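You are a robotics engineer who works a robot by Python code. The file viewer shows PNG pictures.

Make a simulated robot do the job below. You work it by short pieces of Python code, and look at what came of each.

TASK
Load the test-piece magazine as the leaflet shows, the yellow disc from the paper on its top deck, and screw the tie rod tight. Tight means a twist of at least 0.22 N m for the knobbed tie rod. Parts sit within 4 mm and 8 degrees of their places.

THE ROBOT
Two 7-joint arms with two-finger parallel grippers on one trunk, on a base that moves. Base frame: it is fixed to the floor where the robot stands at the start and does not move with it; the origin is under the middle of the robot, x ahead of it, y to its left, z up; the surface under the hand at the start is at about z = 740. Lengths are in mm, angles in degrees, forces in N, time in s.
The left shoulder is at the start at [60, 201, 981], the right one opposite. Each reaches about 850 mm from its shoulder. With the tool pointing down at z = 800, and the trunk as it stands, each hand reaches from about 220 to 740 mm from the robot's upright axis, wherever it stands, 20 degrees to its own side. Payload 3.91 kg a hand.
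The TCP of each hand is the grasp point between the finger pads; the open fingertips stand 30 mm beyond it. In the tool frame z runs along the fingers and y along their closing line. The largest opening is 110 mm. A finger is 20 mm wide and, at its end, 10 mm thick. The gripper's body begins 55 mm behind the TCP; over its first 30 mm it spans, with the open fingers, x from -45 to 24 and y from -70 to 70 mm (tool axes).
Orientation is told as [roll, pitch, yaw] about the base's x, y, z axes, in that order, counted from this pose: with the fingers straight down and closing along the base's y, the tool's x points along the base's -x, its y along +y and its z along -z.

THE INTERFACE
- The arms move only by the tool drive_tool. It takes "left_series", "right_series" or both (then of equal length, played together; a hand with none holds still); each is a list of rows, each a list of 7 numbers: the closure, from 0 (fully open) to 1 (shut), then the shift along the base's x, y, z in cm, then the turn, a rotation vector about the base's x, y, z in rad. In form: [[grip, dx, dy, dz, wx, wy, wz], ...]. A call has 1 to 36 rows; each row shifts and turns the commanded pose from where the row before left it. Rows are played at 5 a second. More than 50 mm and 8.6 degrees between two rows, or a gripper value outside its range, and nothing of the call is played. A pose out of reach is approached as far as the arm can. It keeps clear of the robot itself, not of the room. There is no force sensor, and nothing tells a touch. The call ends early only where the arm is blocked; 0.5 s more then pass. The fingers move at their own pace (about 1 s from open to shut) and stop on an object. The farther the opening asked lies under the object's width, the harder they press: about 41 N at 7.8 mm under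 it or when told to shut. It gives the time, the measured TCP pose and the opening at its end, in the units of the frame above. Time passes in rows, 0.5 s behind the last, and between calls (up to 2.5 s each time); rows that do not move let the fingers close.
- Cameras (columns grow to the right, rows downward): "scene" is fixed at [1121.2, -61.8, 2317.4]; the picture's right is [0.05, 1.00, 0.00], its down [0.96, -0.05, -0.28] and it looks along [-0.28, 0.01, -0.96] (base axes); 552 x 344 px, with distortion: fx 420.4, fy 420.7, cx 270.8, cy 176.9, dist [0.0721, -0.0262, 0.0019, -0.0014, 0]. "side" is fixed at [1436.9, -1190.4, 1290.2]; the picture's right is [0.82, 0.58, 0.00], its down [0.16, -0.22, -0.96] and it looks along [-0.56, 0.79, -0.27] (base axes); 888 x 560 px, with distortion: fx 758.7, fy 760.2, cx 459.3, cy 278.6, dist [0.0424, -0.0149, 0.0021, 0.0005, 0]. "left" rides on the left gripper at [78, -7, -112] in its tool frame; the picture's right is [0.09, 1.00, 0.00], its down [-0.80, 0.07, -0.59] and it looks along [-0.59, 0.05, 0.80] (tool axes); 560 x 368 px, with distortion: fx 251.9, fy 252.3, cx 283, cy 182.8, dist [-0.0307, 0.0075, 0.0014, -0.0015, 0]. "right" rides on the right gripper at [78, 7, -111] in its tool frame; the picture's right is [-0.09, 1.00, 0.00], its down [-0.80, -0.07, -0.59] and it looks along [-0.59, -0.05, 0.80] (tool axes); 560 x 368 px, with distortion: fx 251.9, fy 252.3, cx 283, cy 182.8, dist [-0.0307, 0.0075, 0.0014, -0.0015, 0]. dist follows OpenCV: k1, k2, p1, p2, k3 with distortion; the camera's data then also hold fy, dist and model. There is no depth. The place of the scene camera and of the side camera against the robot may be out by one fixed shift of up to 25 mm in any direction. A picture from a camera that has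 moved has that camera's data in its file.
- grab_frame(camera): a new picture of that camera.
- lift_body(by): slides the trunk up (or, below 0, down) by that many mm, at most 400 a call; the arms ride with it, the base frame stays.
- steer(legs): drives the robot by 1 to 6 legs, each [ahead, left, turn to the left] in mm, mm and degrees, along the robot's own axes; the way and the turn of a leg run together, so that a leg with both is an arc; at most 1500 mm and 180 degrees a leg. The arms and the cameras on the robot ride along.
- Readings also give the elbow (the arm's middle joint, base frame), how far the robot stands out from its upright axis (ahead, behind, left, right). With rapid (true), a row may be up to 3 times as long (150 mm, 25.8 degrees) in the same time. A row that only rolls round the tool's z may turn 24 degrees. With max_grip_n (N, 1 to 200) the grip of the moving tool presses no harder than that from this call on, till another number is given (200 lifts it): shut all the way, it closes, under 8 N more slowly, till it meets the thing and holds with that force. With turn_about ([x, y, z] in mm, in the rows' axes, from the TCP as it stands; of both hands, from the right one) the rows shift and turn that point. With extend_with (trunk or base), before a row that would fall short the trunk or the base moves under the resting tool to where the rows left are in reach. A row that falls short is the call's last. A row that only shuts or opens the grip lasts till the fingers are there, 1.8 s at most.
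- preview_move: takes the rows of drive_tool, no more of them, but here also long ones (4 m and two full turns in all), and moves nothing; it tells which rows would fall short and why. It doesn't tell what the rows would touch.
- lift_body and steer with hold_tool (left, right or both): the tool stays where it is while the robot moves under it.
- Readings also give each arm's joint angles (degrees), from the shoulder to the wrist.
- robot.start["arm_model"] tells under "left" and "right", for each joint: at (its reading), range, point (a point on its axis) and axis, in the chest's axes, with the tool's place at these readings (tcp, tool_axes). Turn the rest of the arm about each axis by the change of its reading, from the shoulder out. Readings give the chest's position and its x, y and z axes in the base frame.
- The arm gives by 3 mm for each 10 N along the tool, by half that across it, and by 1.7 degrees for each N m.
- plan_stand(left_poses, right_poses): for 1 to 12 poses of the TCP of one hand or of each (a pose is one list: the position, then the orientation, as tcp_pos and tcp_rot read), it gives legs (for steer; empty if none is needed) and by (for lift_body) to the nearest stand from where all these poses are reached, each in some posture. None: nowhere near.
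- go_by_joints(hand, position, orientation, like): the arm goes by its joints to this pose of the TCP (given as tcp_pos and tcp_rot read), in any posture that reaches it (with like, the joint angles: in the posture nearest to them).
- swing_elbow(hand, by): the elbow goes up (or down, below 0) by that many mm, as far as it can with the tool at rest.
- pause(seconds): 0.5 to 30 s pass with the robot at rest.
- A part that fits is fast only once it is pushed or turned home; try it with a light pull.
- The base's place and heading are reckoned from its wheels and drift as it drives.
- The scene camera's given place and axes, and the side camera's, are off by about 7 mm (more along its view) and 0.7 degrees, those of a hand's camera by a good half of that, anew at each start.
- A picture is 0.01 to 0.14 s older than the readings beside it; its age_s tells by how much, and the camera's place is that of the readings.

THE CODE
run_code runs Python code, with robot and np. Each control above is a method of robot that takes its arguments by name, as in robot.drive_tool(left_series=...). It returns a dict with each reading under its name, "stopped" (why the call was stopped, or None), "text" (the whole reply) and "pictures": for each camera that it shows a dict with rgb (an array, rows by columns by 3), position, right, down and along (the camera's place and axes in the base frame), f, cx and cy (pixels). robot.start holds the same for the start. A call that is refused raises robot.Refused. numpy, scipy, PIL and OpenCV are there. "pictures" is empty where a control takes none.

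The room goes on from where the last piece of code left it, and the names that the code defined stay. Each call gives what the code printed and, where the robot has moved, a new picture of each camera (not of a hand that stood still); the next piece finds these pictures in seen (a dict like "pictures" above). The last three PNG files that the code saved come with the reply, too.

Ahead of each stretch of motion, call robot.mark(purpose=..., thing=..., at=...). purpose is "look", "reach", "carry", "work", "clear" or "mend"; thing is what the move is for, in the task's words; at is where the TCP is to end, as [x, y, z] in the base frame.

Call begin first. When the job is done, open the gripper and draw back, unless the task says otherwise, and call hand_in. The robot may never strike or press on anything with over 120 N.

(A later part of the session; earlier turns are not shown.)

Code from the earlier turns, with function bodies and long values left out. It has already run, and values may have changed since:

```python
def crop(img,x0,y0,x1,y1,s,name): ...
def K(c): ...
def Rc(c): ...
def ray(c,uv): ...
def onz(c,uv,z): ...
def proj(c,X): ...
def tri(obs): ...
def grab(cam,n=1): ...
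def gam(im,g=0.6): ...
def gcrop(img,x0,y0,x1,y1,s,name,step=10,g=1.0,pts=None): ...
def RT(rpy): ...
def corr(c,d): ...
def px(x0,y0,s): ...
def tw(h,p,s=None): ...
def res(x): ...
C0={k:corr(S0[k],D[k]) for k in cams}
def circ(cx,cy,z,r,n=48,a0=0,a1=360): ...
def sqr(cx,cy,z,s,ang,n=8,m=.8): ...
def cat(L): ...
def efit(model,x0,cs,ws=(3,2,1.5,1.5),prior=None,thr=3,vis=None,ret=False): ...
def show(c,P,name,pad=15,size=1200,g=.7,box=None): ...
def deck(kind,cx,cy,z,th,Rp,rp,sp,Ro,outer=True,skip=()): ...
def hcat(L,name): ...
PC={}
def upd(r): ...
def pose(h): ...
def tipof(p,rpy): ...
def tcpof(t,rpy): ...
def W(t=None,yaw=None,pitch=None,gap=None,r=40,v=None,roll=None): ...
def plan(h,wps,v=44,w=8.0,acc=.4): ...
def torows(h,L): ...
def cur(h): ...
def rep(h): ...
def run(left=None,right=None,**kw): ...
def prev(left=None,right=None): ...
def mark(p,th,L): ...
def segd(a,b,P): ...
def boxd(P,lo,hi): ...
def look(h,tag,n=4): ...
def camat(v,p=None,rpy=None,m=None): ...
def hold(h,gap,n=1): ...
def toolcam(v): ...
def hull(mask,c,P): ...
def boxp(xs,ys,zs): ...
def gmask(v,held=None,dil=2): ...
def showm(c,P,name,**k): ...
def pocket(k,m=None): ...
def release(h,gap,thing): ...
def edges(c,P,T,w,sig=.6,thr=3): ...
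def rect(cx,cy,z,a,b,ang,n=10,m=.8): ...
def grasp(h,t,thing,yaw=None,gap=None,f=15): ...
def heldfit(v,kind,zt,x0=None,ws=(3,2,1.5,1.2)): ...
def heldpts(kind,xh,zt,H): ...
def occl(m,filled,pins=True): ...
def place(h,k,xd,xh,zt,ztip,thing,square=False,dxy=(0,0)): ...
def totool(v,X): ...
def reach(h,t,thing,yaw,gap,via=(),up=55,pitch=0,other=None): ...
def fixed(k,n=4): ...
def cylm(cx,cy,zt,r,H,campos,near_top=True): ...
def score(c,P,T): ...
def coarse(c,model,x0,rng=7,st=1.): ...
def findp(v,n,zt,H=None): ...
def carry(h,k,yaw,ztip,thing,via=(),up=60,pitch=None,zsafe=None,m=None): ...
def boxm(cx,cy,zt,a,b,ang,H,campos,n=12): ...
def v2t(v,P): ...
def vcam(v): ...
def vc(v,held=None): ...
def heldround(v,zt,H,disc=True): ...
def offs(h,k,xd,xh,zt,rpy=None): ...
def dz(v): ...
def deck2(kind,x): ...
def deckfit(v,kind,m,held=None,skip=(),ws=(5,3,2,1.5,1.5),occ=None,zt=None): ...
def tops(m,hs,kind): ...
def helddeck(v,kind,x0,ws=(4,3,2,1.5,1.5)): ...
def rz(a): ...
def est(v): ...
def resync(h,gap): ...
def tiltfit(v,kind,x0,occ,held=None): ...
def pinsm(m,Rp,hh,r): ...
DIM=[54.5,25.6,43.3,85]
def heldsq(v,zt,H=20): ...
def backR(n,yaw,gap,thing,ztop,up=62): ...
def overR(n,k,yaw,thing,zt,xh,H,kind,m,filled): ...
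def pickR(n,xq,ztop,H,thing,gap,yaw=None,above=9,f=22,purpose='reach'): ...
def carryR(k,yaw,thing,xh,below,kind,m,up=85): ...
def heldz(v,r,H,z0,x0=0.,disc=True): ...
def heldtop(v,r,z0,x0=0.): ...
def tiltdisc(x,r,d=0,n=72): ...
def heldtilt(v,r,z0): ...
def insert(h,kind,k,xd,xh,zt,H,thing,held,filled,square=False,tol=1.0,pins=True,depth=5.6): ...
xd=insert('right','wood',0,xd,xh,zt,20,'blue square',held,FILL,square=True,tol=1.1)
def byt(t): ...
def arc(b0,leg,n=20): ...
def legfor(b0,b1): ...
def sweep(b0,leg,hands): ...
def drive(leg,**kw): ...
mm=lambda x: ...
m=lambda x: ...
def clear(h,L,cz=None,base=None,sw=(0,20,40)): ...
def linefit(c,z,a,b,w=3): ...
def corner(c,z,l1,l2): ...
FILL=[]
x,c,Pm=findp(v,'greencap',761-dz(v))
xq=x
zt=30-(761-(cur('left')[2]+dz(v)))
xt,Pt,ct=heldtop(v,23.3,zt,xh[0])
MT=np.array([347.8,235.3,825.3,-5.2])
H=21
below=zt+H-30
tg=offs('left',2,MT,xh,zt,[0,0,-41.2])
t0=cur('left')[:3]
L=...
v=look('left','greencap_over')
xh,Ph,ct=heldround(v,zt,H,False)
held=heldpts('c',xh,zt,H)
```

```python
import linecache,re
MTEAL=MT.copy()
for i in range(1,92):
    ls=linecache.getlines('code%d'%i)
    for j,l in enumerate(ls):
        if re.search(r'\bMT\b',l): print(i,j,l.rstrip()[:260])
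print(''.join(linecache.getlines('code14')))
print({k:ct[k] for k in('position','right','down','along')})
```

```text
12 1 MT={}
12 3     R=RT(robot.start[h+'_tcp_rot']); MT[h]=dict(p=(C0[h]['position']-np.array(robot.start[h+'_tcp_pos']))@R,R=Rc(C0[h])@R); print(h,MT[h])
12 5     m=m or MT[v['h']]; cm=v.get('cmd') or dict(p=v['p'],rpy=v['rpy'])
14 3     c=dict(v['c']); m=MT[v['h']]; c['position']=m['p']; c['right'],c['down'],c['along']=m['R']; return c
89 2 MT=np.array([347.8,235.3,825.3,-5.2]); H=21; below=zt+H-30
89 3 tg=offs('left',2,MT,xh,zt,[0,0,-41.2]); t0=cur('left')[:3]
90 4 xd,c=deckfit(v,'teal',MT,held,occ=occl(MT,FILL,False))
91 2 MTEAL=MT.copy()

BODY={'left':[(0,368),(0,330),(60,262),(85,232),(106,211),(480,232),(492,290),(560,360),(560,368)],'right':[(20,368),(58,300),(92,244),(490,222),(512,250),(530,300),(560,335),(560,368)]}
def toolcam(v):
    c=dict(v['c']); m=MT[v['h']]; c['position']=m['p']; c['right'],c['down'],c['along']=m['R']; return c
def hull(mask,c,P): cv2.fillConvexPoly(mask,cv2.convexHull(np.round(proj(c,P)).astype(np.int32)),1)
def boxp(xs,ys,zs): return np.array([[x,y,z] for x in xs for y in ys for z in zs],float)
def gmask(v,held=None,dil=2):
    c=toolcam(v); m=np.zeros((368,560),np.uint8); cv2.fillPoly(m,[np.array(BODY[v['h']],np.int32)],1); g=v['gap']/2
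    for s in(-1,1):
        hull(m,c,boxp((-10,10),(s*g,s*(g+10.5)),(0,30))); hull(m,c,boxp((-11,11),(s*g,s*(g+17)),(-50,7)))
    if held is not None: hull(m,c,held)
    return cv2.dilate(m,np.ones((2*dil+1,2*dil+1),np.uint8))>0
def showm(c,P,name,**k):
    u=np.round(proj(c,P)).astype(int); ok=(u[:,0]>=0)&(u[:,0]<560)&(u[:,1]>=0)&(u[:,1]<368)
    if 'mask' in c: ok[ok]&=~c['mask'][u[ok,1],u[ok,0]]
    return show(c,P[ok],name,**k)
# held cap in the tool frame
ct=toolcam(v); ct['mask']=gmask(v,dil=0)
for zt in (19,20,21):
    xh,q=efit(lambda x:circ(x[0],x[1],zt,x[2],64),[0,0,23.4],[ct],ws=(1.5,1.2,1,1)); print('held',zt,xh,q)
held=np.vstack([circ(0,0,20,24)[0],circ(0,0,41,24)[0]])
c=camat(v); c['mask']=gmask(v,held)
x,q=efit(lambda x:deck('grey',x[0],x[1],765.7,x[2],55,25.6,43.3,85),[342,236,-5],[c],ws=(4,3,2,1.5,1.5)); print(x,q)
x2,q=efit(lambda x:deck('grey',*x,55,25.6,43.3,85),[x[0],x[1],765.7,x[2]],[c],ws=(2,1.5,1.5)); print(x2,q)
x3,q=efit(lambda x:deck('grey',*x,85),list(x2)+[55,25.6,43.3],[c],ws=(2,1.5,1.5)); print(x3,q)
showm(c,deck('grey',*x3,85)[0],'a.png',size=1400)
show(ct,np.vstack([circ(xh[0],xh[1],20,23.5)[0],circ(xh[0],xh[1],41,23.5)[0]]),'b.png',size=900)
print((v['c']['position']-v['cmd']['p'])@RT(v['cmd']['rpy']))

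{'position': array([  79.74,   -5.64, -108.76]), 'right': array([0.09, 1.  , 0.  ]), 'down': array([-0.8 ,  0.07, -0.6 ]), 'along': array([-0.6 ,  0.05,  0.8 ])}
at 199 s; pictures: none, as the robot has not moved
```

```python
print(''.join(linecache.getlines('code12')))
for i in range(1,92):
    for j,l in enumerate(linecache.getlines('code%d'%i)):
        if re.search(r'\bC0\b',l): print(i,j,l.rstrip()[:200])
# names that my helpers use as globals (so I don't overwrite them)
import types
G=set()
def names(co):
    s=set(co.co_names)
    for k in co.co_consts:
        if isinstance(k,types.CodeType): s|=names(k)
    return s
for k_,f_ in list(globals().items()):
    if isinstance(f_,types.FunctionType) and f_.__code__.co_filename.startswith('code') and f_.__name__!='<lambda>': G|={n_ for n_ in names(f_.__code__) if n_ in globals() and not callable(globals()[n_])}
print(sorted(G))
```

```text
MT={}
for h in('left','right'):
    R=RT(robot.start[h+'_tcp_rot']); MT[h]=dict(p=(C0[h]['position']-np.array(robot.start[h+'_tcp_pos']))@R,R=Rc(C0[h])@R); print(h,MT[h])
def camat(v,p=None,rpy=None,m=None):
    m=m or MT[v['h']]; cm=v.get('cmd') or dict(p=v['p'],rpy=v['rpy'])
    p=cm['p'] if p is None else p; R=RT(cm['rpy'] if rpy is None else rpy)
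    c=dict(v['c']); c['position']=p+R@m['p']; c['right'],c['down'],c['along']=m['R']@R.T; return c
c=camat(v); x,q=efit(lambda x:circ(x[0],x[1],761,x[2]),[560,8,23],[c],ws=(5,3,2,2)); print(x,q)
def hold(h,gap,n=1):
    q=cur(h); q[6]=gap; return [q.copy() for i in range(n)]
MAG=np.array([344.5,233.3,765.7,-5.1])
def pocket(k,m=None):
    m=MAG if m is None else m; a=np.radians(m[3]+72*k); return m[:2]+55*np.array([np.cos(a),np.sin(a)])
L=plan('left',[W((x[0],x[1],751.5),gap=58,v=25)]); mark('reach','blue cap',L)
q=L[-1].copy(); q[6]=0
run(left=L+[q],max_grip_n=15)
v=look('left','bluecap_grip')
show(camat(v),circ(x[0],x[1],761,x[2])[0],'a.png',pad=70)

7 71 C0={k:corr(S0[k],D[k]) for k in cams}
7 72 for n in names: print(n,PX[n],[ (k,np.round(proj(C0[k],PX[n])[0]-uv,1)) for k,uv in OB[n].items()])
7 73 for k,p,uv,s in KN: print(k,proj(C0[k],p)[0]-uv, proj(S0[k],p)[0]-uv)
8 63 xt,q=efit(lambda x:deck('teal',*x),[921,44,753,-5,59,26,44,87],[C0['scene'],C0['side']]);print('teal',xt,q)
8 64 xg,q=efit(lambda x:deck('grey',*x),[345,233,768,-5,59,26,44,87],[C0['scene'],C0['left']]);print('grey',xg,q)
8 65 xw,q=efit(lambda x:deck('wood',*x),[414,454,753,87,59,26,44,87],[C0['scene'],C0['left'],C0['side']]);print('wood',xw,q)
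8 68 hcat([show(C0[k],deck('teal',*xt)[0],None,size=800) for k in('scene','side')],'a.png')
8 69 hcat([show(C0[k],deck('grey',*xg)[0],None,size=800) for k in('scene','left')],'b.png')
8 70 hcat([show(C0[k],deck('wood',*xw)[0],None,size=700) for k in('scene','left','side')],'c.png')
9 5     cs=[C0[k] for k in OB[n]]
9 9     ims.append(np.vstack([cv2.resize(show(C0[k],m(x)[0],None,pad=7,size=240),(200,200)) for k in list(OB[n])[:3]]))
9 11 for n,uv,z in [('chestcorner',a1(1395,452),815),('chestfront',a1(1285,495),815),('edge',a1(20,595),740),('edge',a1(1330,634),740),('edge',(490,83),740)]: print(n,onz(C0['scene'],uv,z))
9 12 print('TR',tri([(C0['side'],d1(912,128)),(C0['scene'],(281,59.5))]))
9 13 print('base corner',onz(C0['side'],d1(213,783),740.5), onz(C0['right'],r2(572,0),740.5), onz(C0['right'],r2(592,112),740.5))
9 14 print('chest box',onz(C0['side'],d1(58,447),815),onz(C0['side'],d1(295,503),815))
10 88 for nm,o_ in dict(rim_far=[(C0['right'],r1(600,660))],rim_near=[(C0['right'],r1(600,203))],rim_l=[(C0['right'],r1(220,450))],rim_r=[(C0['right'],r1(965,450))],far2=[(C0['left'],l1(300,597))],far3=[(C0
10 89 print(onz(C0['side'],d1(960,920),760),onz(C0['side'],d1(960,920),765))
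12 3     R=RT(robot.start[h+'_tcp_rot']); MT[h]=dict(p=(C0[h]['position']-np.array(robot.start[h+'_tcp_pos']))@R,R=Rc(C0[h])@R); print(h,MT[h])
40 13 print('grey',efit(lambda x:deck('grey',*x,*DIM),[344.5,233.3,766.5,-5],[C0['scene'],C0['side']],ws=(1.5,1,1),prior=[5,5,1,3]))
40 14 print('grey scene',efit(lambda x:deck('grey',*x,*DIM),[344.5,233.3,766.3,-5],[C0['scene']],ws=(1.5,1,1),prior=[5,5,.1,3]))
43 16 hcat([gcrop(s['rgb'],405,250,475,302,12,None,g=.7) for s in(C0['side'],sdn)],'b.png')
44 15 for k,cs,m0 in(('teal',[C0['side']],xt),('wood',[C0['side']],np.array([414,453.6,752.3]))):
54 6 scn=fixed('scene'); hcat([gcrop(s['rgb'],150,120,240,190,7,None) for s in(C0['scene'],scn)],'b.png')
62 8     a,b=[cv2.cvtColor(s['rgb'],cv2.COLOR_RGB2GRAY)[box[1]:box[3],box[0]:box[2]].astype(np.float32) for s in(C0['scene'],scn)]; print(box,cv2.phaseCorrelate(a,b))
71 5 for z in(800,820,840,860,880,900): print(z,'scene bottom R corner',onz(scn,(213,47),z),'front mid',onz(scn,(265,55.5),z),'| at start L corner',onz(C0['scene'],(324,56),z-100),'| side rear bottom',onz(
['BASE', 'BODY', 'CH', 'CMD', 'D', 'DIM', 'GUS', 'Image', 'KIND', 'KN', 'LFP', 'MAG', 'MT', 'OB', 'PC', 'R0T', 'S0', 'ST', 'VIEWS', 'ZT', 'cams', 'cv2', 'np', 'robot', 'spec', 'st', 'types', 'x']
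at 199 s; pictures: none, as the robot has not moved
```

```python
MT={}
for h_ in('left','right'):
    R=RT(robot.start[h_+'_tcp_rot']); MT[h_]=dict(p=(C0[h_]['position']-np.array(robot.start[h_+'_tcp_pos']))@R,R=Rc(C0[h_])@R)
print(MT['left']['p']-ct['position'],abs(MT['left']['R']-Rc(ct)).max(),MT['right'])
xh,Ph,ct=heldround(v,zt,H,False); held=heldpts('c',xh,zt,H)
xd,c=deckfit(v,'teal',MTEAL,held,occ=occl(MTEAL,FILL,False))
showm(c,deck2('teal',xd)[0],'a.png',size=1300); show(ct,Ph,'b.png',size=600); print(offs('left',2,xd,xh,zt)-cur('left')[:2])
```

```text
[ 0. -0. -0.] 2.220446049250313e-16 {'p': array([  79.7 ,    4.62, -102.32]), 'R': array([[-0.09,  1.  , -0.01],
       [-0.8 , -0.08, -0.59],
       [-0.59, -0.05,  0.81]])}
held [ 0.95  0.57 23.19] (49, 0.27)
deck [347.1  235.43 825.77  -5.04] (115, 0.37) z expected 825.3
[-0.67 -0.5 ]
at 199 s; pictures: a.png, b.png
```

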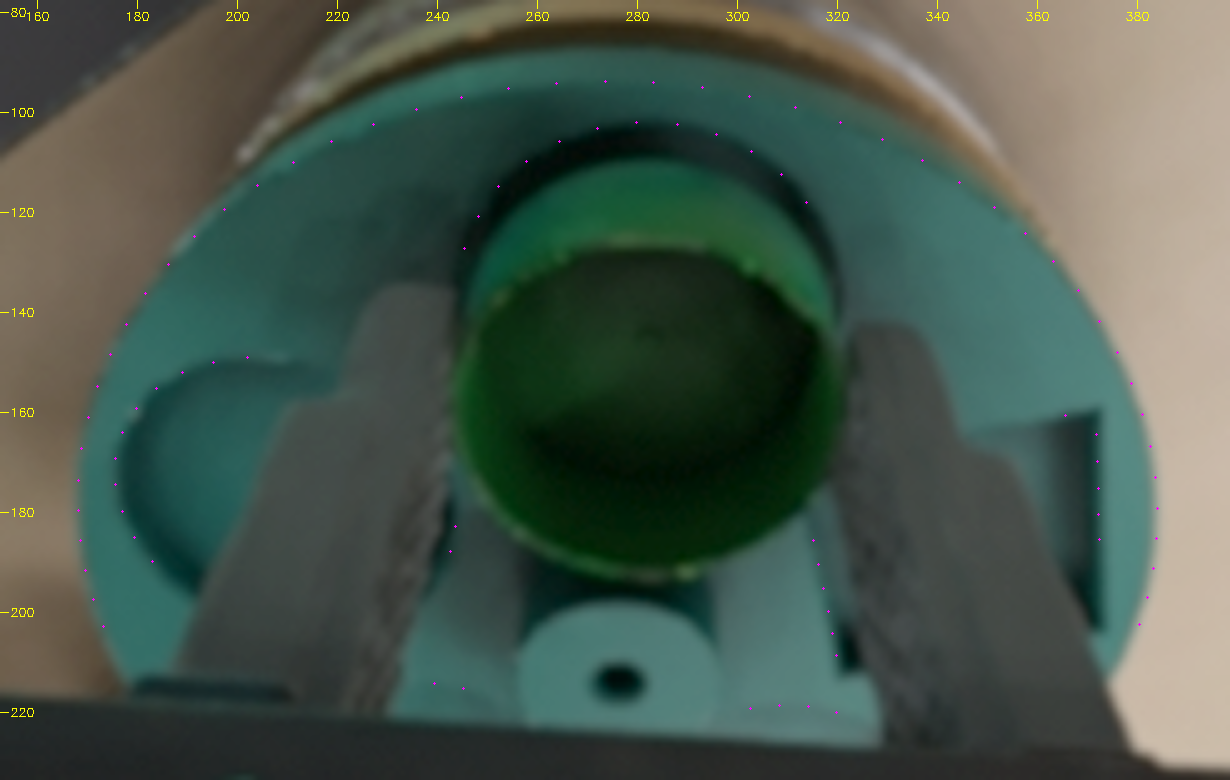

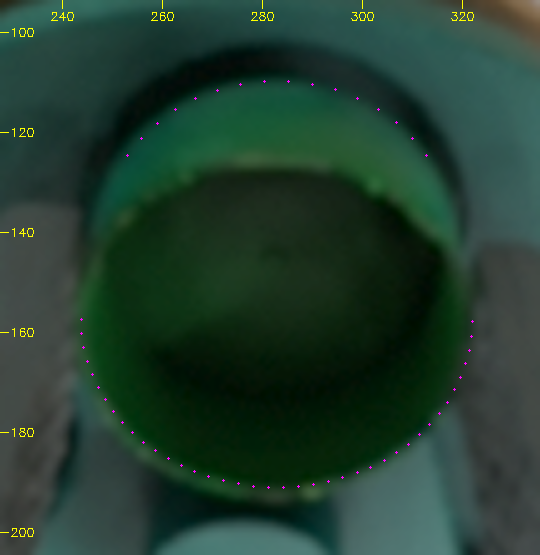

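```python
xh=np.array([.55,.26,23.53]); held=heldpts('c',xh,zt,H)
xd=insert('left','teal',2,xd,xh,zt,H,'green cap',held,FILL,pins=False)
```

```text
error [-0.77 -0.01] yaw 0.0 gap below 6.030246639489178
left tip [306.49 272.58 836.8 ] rpy [  0.2  -0.3 -40.9] gap 47.1 | meas-cmd [-0.01  1.94 -0.67] [-0.05 -0.36  0.3 ] 
   j [-4.3, 38.7, -32.7, 139.8, -39.6, -2.0, -21.8] elbow [309.7, 270.8, 1383.6] chest z 1132.0 t 199.5
deck [345.43 235.38 826.49  -4.88] (98, 0.33) z expected 825.4
error [-1.85 -0.16] yaw 0.0 gap below 0.8833897340859949
left tip [302.85 272.71 836.5 ] rpy [  0.2  -0.2 -40.9] gap 47.1 | meas-cmd [-2.23  2.17 -0.89] [ 0.02 -0.28  0.3 ] 
   j [-4.5, 39.0, -33.2, 140.1, -39.5, -2.5, -21.8] elbow [311.2, 269.0, 1384.5] chest z 1132.0 t 200.1
deck [346.48 234.98 826.72  -5.02] (83, 0.26) z expected 825.7
error [ 0.68 -0.34] yaw 0.0 gap below 0.5651644447431181
left tip [304.55 271.41 830.6 ] rpy [  0.2  -0.2 -40.9] gap 47.1 | meas-cmd [-1.07  1.14 -0.82] [ 0.02 -0.28  0.3 ] 
   j [-4.5, 41.0, -33.4, 139.6, -39.2, -4.1, -21.7] elbow [323.4, 264.9, 1378.8] chest z 1132.0 t 201.0
deck [346.1  235.39 827.05  -4.97] (77, 0.29) z expected 825.9
final error [-0.28  0.3 ] bottom below rim 5.731517865969408
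at 201 s; pictures: scene, left, side, a.png
```

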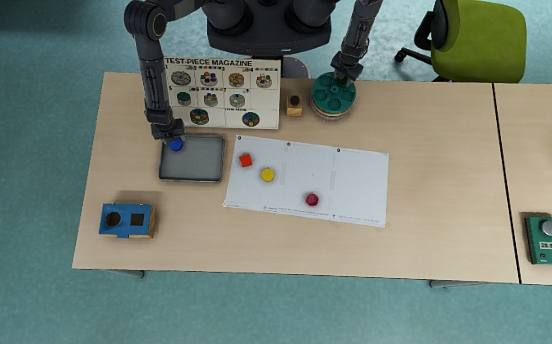

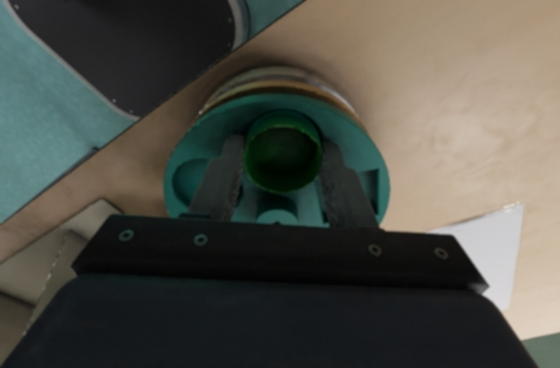

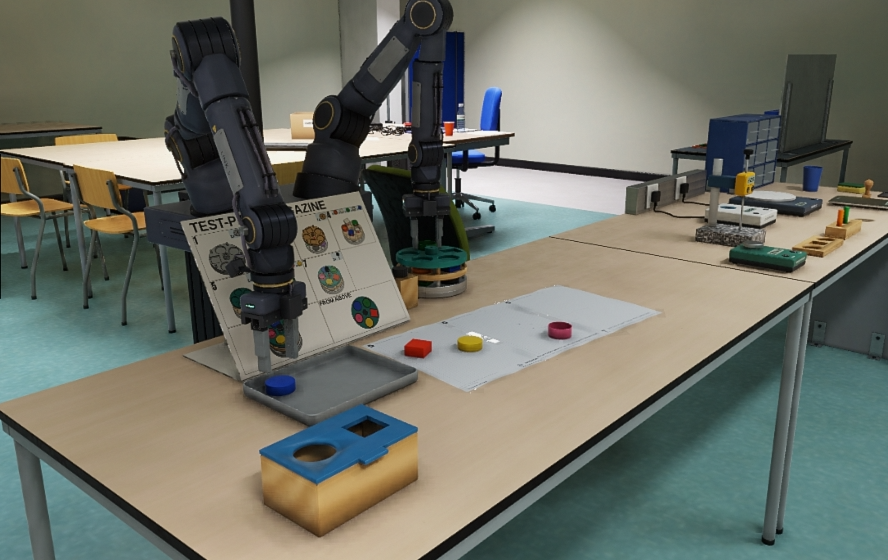

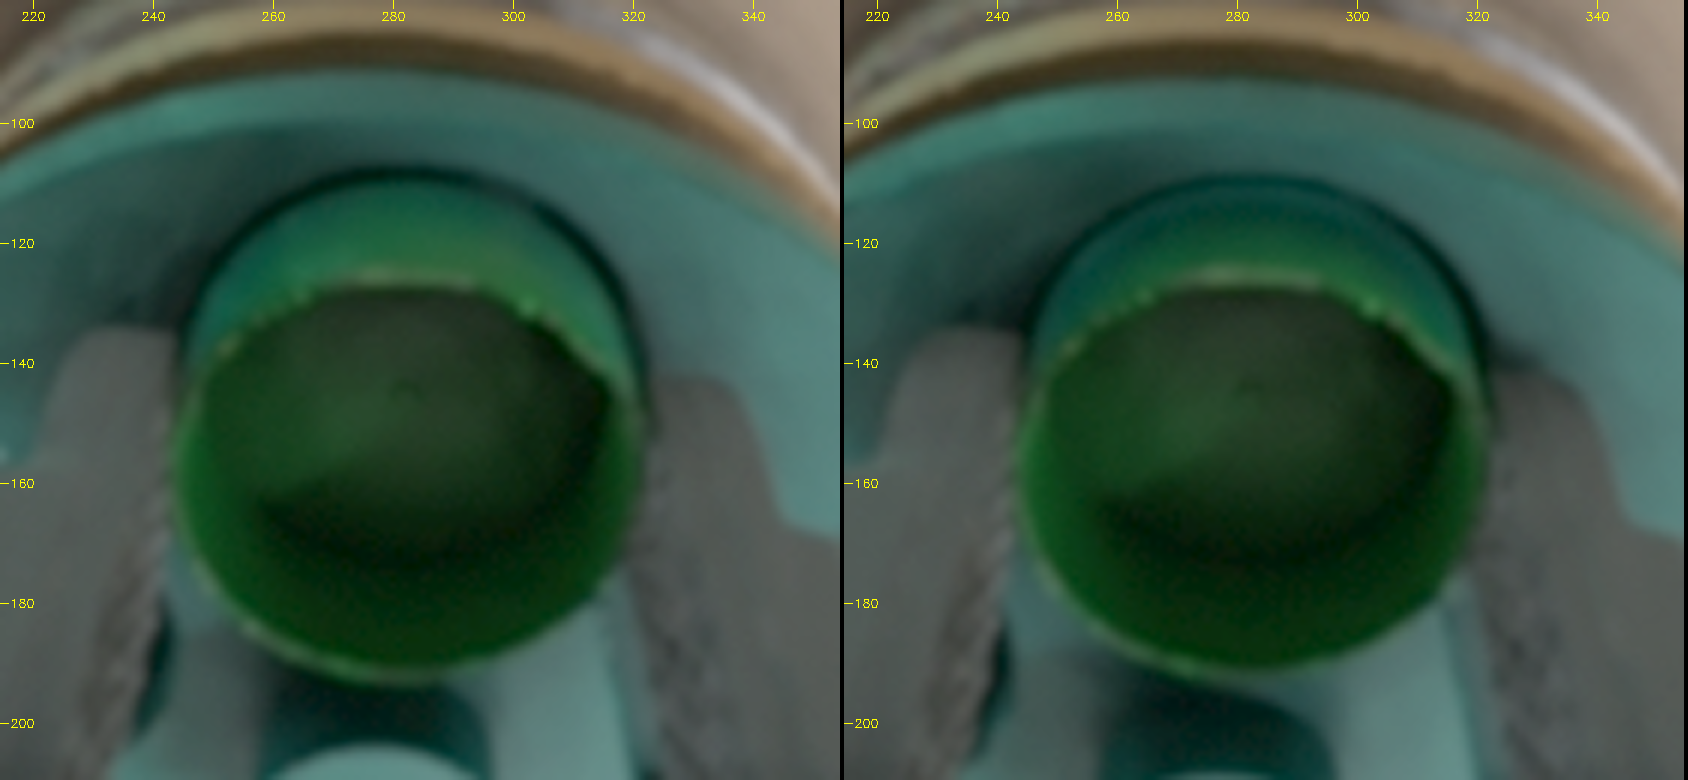

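```python
release('left',54,'green cap'); FILL=[2]; MTL=xd.copy()
t0=cur('left')[:3]; P=PC['pink'][:2]+[6,4.3]
for pt in (0,-5,-8,-10):
    L=plan('left',[W(t0+[0,0,58],r=28),W((520,200,885),r=80),W((P[0]-25,P[1]+8,835),yaw=-14,pitch=pt,gap=64,r=40),W((P[0],P[1],761+26),yaw=-12,v=25),W((P[0],P[1],750))])
    print(pt); clear('left',L); prev(left=L)
```

```text
left tip [304.37 271.06 830.8 ] rpy [ -0.1   0.  -40.9] gap 54.2 | meas-cmd [-1.07  0.84 -0.62] [-0.08  0.07  0.3 ] 
   j [-4.6, 40.9, -33.3, 139.6, -39.1, -3.7, -21.6] elbow [323.4, 264.9, 1378.8] chest z 1132.0 t 202.4
0
left leaflet clearance hand 134 (row 4) arm 106 (row 16); shoulder-wrist 218..678; rows 17
left 17 rows: left hand would fall short: row 14, 15, 16 (row 14: joint 4 at its end (1 is at the shoulder); short by 6.0 mm and 0.0 degrees; no clear posture reaches the last pose from here; it does with the base 100.0 mm ahead and 0.0 to the left; it does with the tool turned by [-6.0, -29.0, 0.0] degrees about the base axes; with extend_with the robot looks for a place from which the rows are in reach)
-5
left leaflet clearance hand 134 (row 4) arm 105 (row 16); shoulder-wrist 218..659; rows 17
left 17 rows: left hand would fall short: row 16 (row 16: joint 4 at its end (1 is at the shoulder); short by 10.0 mm and 0.0 degrees; the last pose is in reach with the trunk moved by -50.0 mm; with extend_with the robot looks for a place from which the rows are in reach)
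-8
left leaflet clearance hand 134 (row 4) arm 116 (row 16); shoulder-wrist 218..647; rows 17
left 17 rows: every row is in reach
-10
left leaflet clearance hand 134 (row 4) arm 127 (row 16); shoulder-wrist 218..640; rows 17
left 17 rows: every row is in reach
at 202 s; pictures: scene, left, side
```

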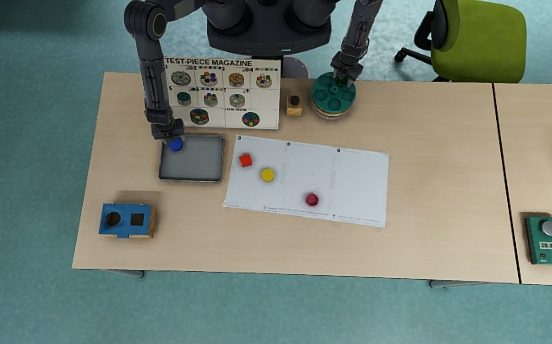

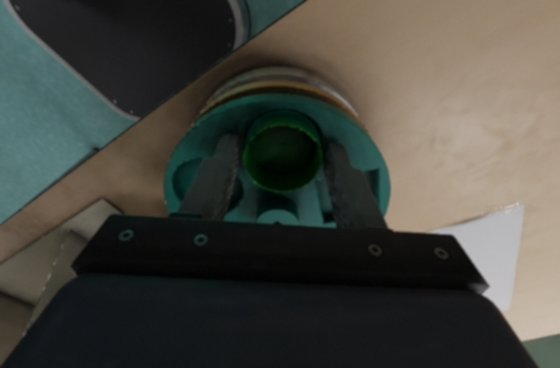

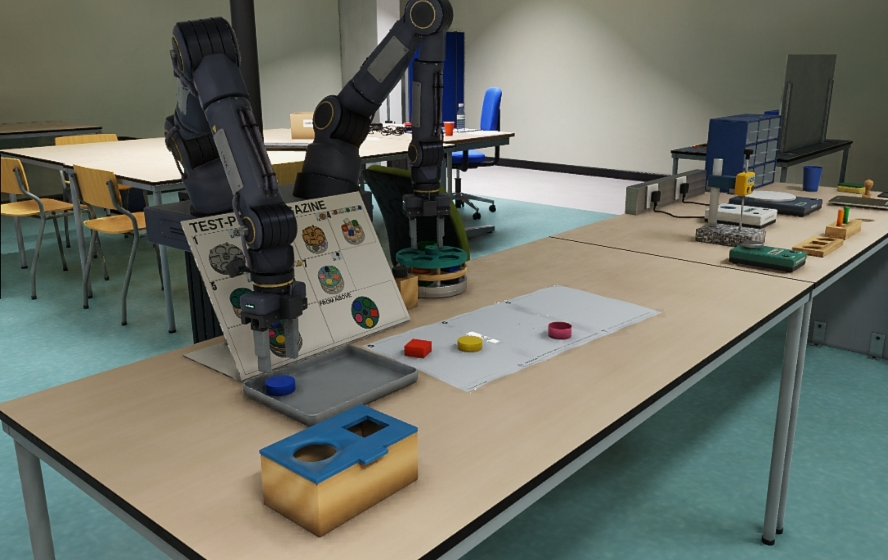

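```python
L=plan('left',[W(t0+[0,0,58],r=28),W((520,200,885),r=80),W((P[0]-25,P[1]+8,835),yaw=-14,pitch=-11,gap=64,r=40),W((P[0],P[1],761+26),yaw=-12,v=25)])
clear('left',L); mark('reach','pink cap',L); run(left=L)
v=look('left','pink_hover'); est(v); xq,c,Pm=findp(v,'pink',761-dz(v)); showm(c,Pm,'a.png',pad=70,size=900)
```

```text
left leaflet clearance hand 133 (row 4) arm 146 (row 15); shoulder-wrist 219..628; rows 16
left tip [758.76 127.05 787.36] rpy [  0.1 -11.1 -12. ] gap 63.4 | meas-cmd [-1.78  2.45  0.35] [ 0.08 -0.12  0.02] 
   j [-3.6, 86.2, -9.1, 32.2, -11.7, 52.1, -3.2] elbow [436.1, 180.8, 1158.7] chest z 1132.4 t 206.5
tcp-cmd [-1.78  2.45  0.35] cam-cmd [-2.48  1.3   1.43]
pink [763.17 124.17  23.24] (51, 0.12)
at 207 s; pictures: scene, left, side, a.png
```

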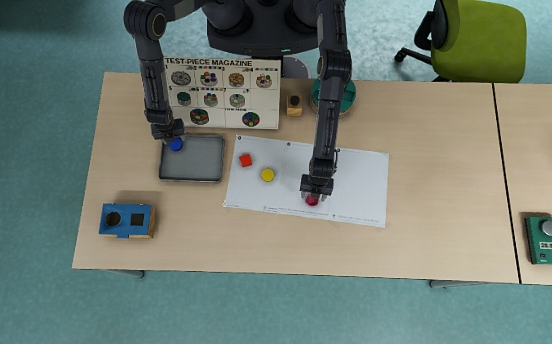

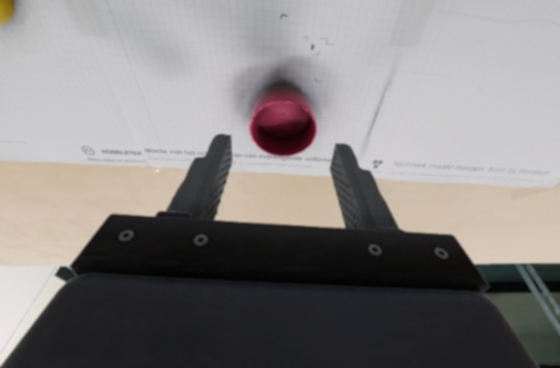

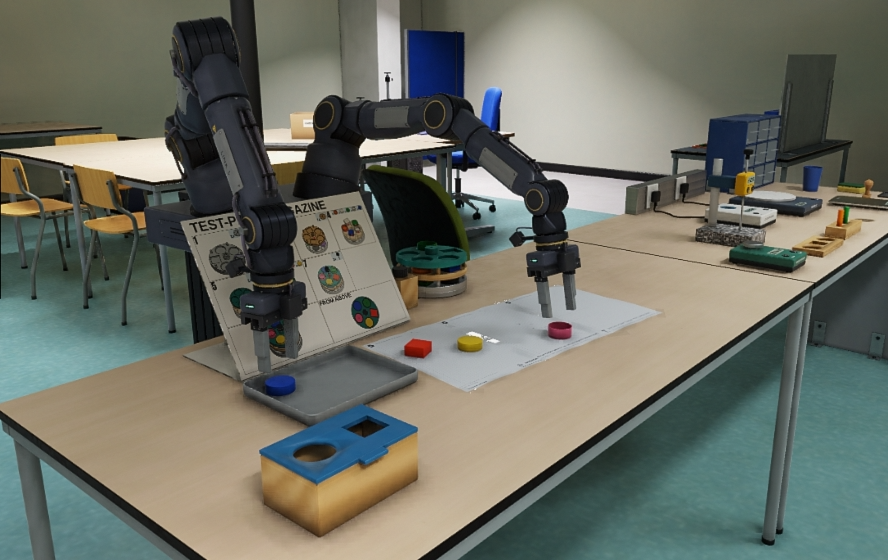

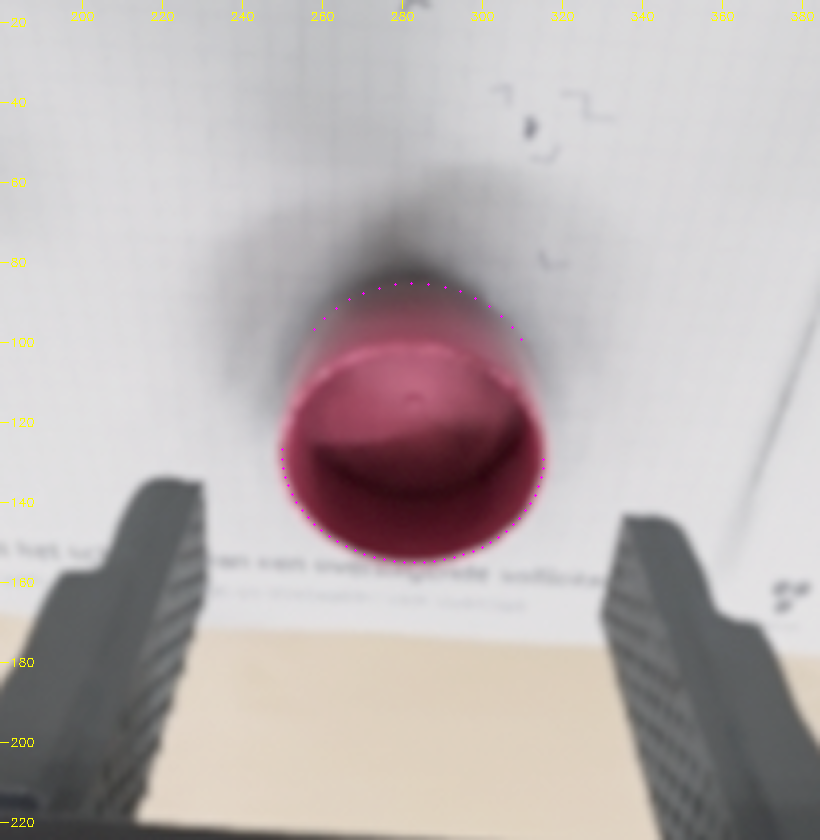

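```python
grasp('left',(xq[0]+.3,xq[1],750.0),'pink cap',gap=60,f=17)
v=look('left','pink_grip'); est(v); zt=30-(761-(cur('left')[2]+dz(v))); print('zt',zt)
xh,Ph,ct=heldround(v,zt,21,False); show(ct,Ph,'a.png',size=700,pad=30)
below=zt+H-30; t0=cur('left')[:3]
for yw in(-77,103):
    tg=offs('left',4,MTL,xh,zt,[0,0,yw])
    L=plan('left',[W(t0+[-14,2,85],r=55,v=30),W((520,165,878),yaw=-12+(yw+12)*.75,r=70,v=40),W(np.r_[tg,876],yaw=yw,r=18,v=36),W(np.r_[tg,825.8+6.5+below],v=20)],acc=.3)
    clear('left',L); prev(left=L)
```

```text
left tip [760.64 124.5  750.35] rpy [  0.4 -11.  -12.2] gap 47.8 | meas-cmd [-2.87  0.14  0.35] [ 0.38 -0.08 -0.12] 
   j [-2.0, 93.1, -9.1, 24.1, -11.7, 53.1, -3.9] elbow [436.2, 175.8, 1117.6] chest z 1132.4 t 209.0
tcp-cmd [-2.87  0.14  0.35] cam-cmd [-2.16  1.49  1.13]
zt 19.817938479875693
held [ 1.02  0.06 23.24] (48, 0.1)
left leaflet clearance hand 97 (row 12) arm 131 (row 0); shoulder-wrist 252..637; rows 17
left 17 rows: every row is in reach
left leaflet clearance hand 32 (row 20) arm 96 (row 20); shoulder-wrist 276..637; rows 21
left 21 rows: every row is in reach
at 209 s; pictures: scene, left, side, a.png
```

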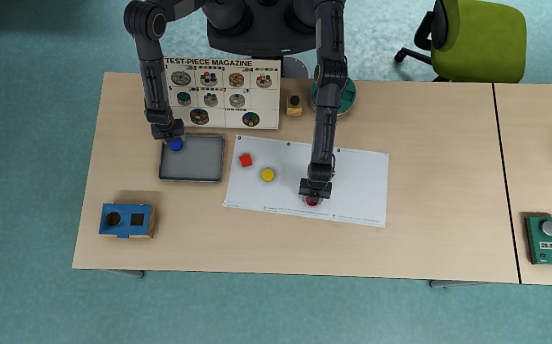

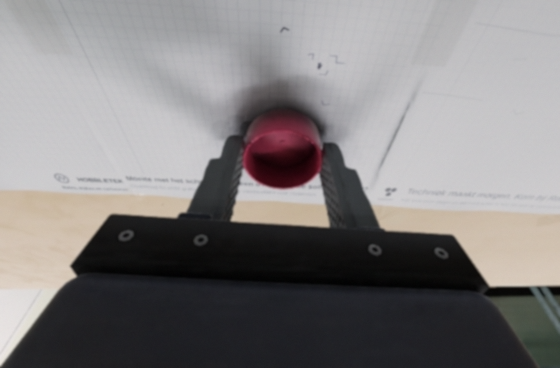

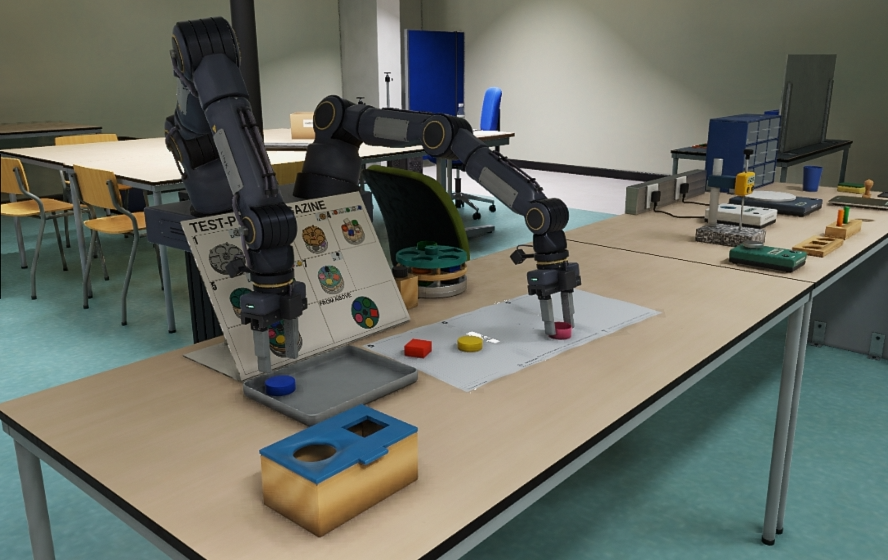

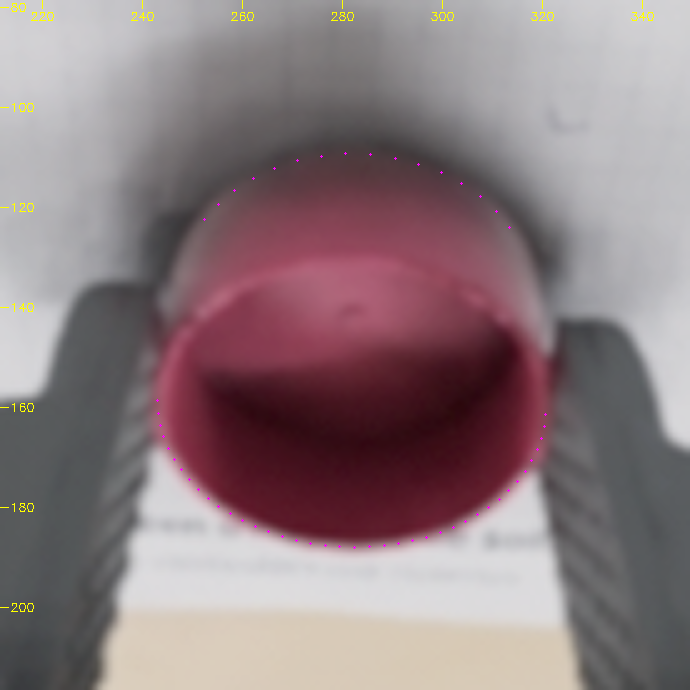

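```python
yw=-77; tg=offs('left',4,MTL,xh,zt,[0,0,yw])+[.8,0]
L=plan('left',[W(t0+[-14,2,85],r=55,v=30),W((520,165,878),yaw=-12+(yw+12)*.75,r=70,v=40),W(np.r_[tg,876],yaw=yw,r=18,v=36),W(np.r_[tg,825.8+6.5+below],v=20)],acc=.3)
mark('carry','pink cap',L); run(left=L)
v=look('left','pink_over'); est(v); xh2,Ph,ct=heldround(v,zt,H,False); held=heldpts('c',xh,zt,H)
xd,c=deckfit(v,'teal',MTL,held,occ=occl(MTL,FILL,False))
showm(c,deck2('teal',xd)[0],'a.png',size=1300); show(ct,Ph,'b.png',size=600); print(offs('left',4,xd,xh,zt)-cur('left')[:2])
```

```text
left tip [356.03 184.66 842.85] rpy [  0.2 -11.  -76.6] gap 47.3 | meas-cmd [-3.47  3.33 -0.27] [ 0.04 -0.19  0.44] 
   j [3.1, 38.0, -9.9, 134.6, -39.7, 4.0, -47.8] elbow [306.1, 294.9, 1378.1] chest z 1132.0 t 212.8
tcp-cmd [-3.47  3.33 -0.27] cam-cmd [-3.59  2.63  0.21]
held [ 1.48  0.46 23.28] (48, 0.2)
deck [349.19 233.02 825.14  -5.11] (152, 0.46) z expected 825.2
[ 2.15 -2.41]
at 213 s; pictures: scene, left, side, a.png, b.png
```

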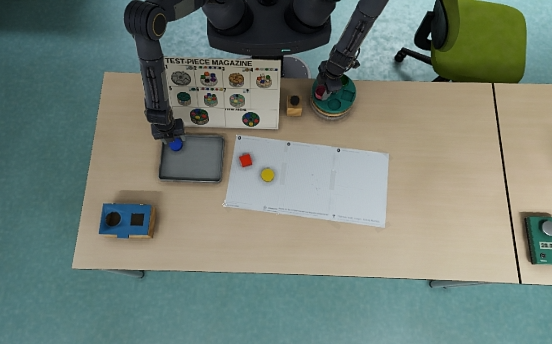

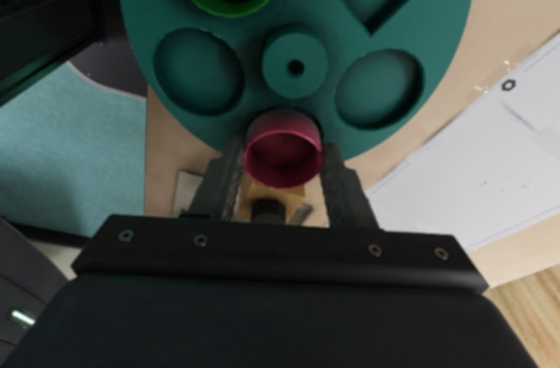

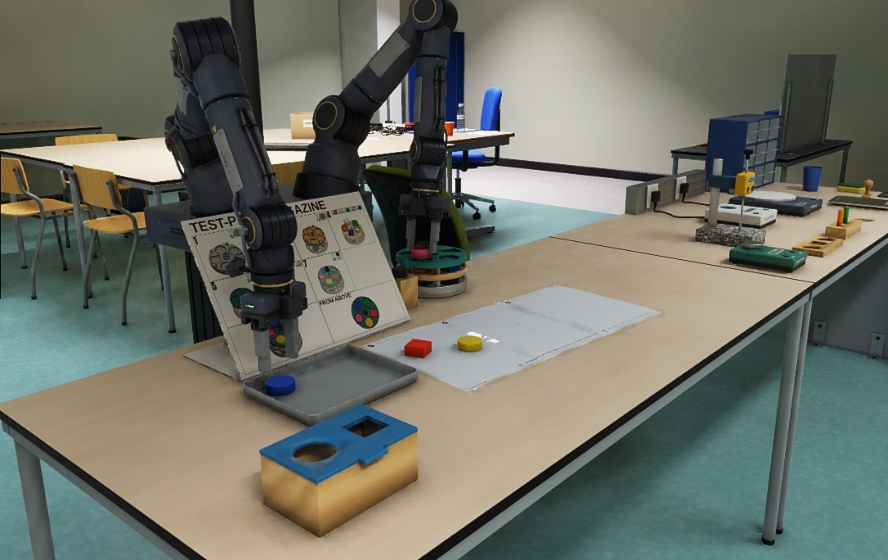

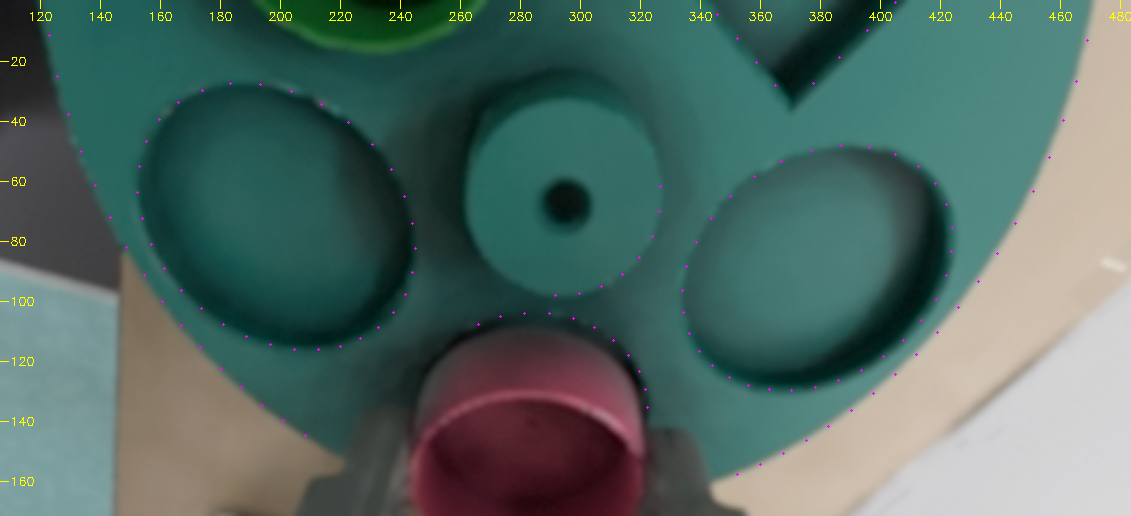

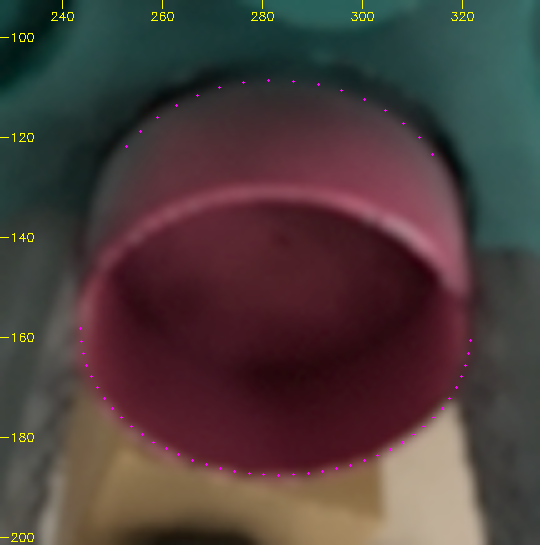

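```python
xh=np.array([1.2,.25,23.3]); held=heldpts('c',xh,zt,H)
xd=insert('left','teal',4,xd,xh,zt,H,'pink cap',held,FILL,pins=False)
```

```text
error [ 2.01 -2.62] yaw 0.0 gap below 7.162388324864537
left tip [358.53 181.86 839.05] rpy [  0.2 -11.  -76.6] gap 47.3 | meas-cmd [-2.79  2.89  1.5 ] [ 0.04 -0.19  0.44] 
   j [2.2, 39.7, -10.7, 134.0, -39.5, 2.9, -47.4] elbow [315.7, 291.7, 1373.4] chest z 1132.0 t 213.6
deck [348.57 233.21 825.04  -5.  ] (150, 0.39) z expected 823.3
error [-0.31 -0.05] yaw 0.0 gap below 1.7020085603899133
left tip [359.4  181.63 830.63] rpy [  0.  -10.8 -76.6] gap 47.3 | meas-cmd [-1.54  2.63  0.2 ] [0.19 0.05 0.4 ] 
   j [1.6, 41.4, -11.7, 133.4, -39.6, 1.7, -47.2] elbow [325.7, 288.4, 1365.2] chest z 1132.0 t 214.9
deck [347.63 233.54 824.72  -4.56] (133, 0.4) z expected 824.6
final error [-0.6   0.42] bottom below rim 5.082682290577395
at 215 s; pictures: scene, left, side, a.png
```

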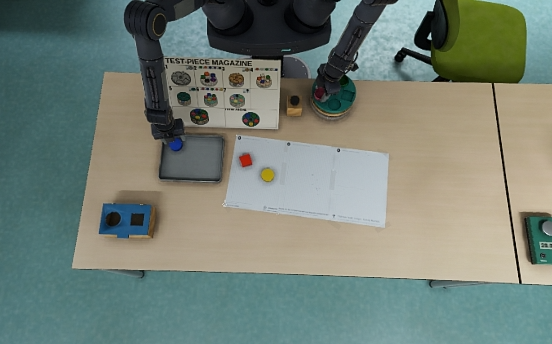

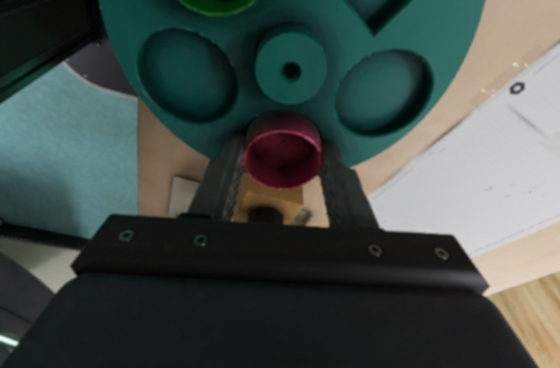

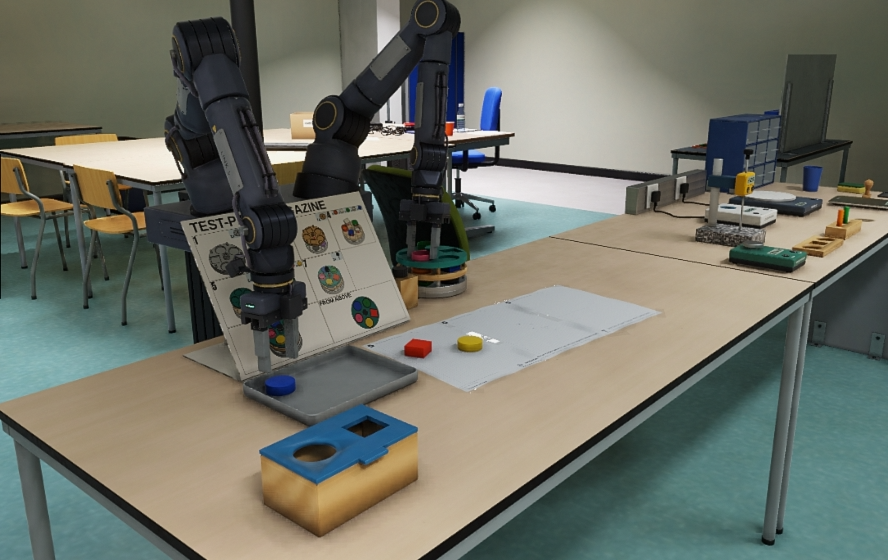

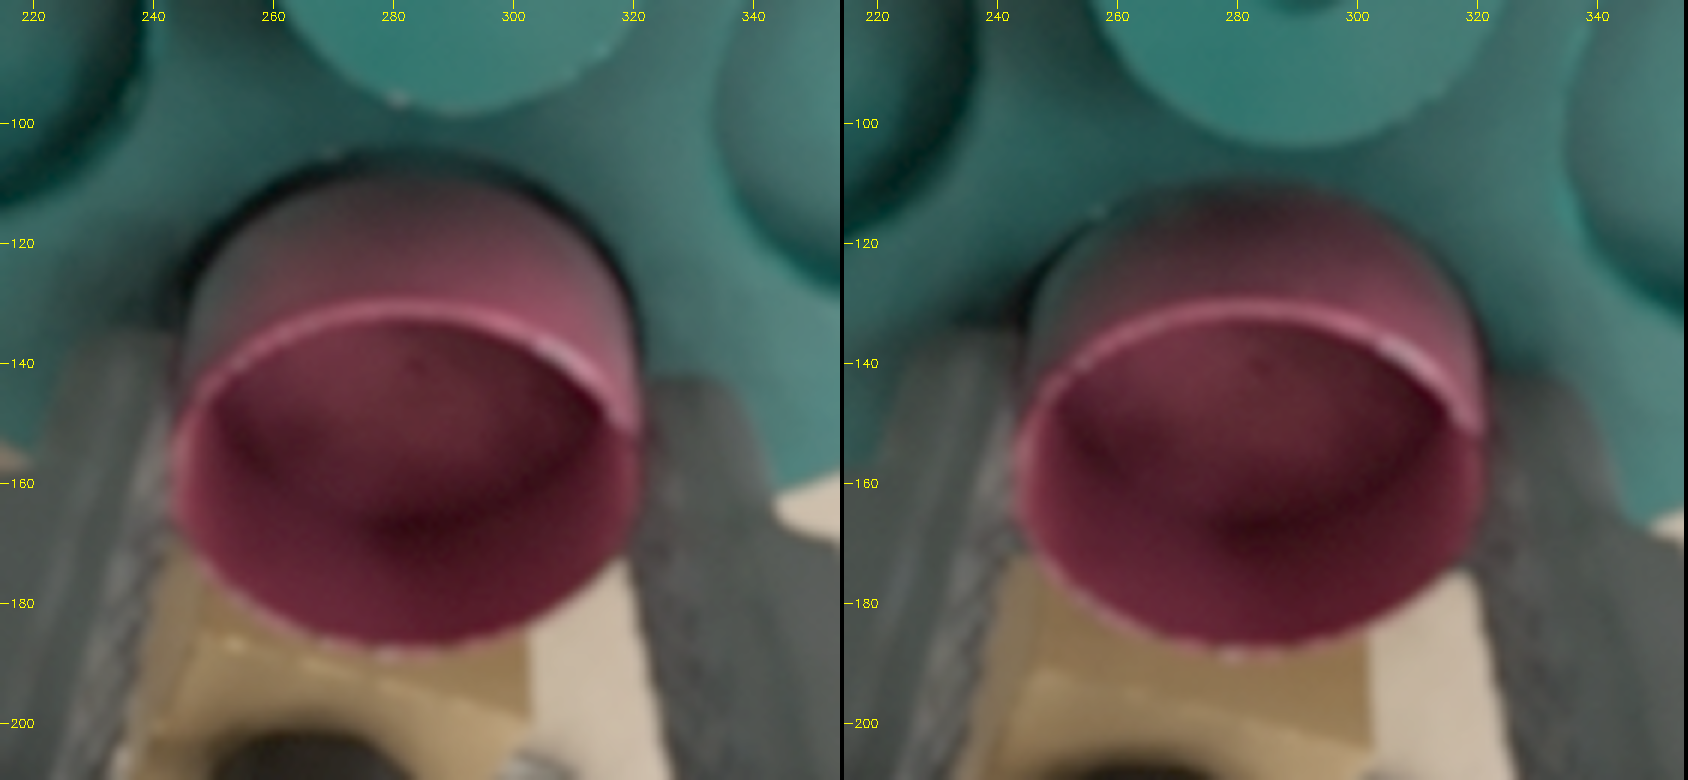

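```python
release('left',54,'pink cap'); FILL=[2,4]
t0=cur('left')[:3]
L=plan('left',[W(t0+[0,2,62],r=28),W((400,330,905),yaw=-70,pitch=-4,r=80),W((440,480,905),yaw=-60,pitch=0,gap=58)])
clear('left',L); prev(left=L); mark('clear','pink cap',L); run(left=L)
v=look('right','bluedisc_hover'); est(v); xq,c,Pm=findp(v,'bluedisc',760.7-dz(v)); showm(c,Pm,'a.png',pad=90,size=1000)
cs=[fixed('side'),fixed('scene')]
x,q=efit(lambda x:deck('teal',*x,*DIM,skip=FILL),[344.5,233.3,827,-5.3],cs,ws=(2,1.5,1.5)); print(x,q)
Pm=tops(x,{2:21,4:21},'teal'); hcat([show(cs[0],Pm,None,size=800,pad=40),show(cs[1],Pm,None,size=600)],'b.png')
```

```text
left tip [359.72 181.18 830.24] rpy [  0.1 -10.9 -77.1] gap 54.1 | meas-cmd [-1.24  2.23 -0.2 ] [ 0.12 -0.07 -0.08] 
   j [1.8, 41.5, -11.5, 133.2, -39.8, 1.9, -47.4] elbow [324.7, 289.3, 1367.3] chest z 1132.0 t 215.8
left leaflet clearance hand 113 (row 1) arm 161 (row 0); shoulder-wrist 253..441; rows 11
left 11 rows: every row is in reach
left tip [437.33 482.65 906.2 ] rpy [  0.   -0.1 -59.8] gap 63.0 | meas-cmd [-2.7  2.7  1.2] [-0.09 -0.05  0.2 ] 
   j [41.1, 30.9, 2.9, 94.5, -24.5, 44.4, -81.9] elbow [231.1, 400.9, 1364.2] chest z 1131.8 t 218.7
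tcp-cmd [-4.08  2.15  2.4 ] cam-cmd [-4.37  1.3   0.3 ]
bluedisc [ 512.13 -392.95   23.86] (68, 0.09)
[344.75 232.52 826.83  -4.17] (329, 0.23)
at 219 s; pictures: scene, left, side, a.png, b.png
```

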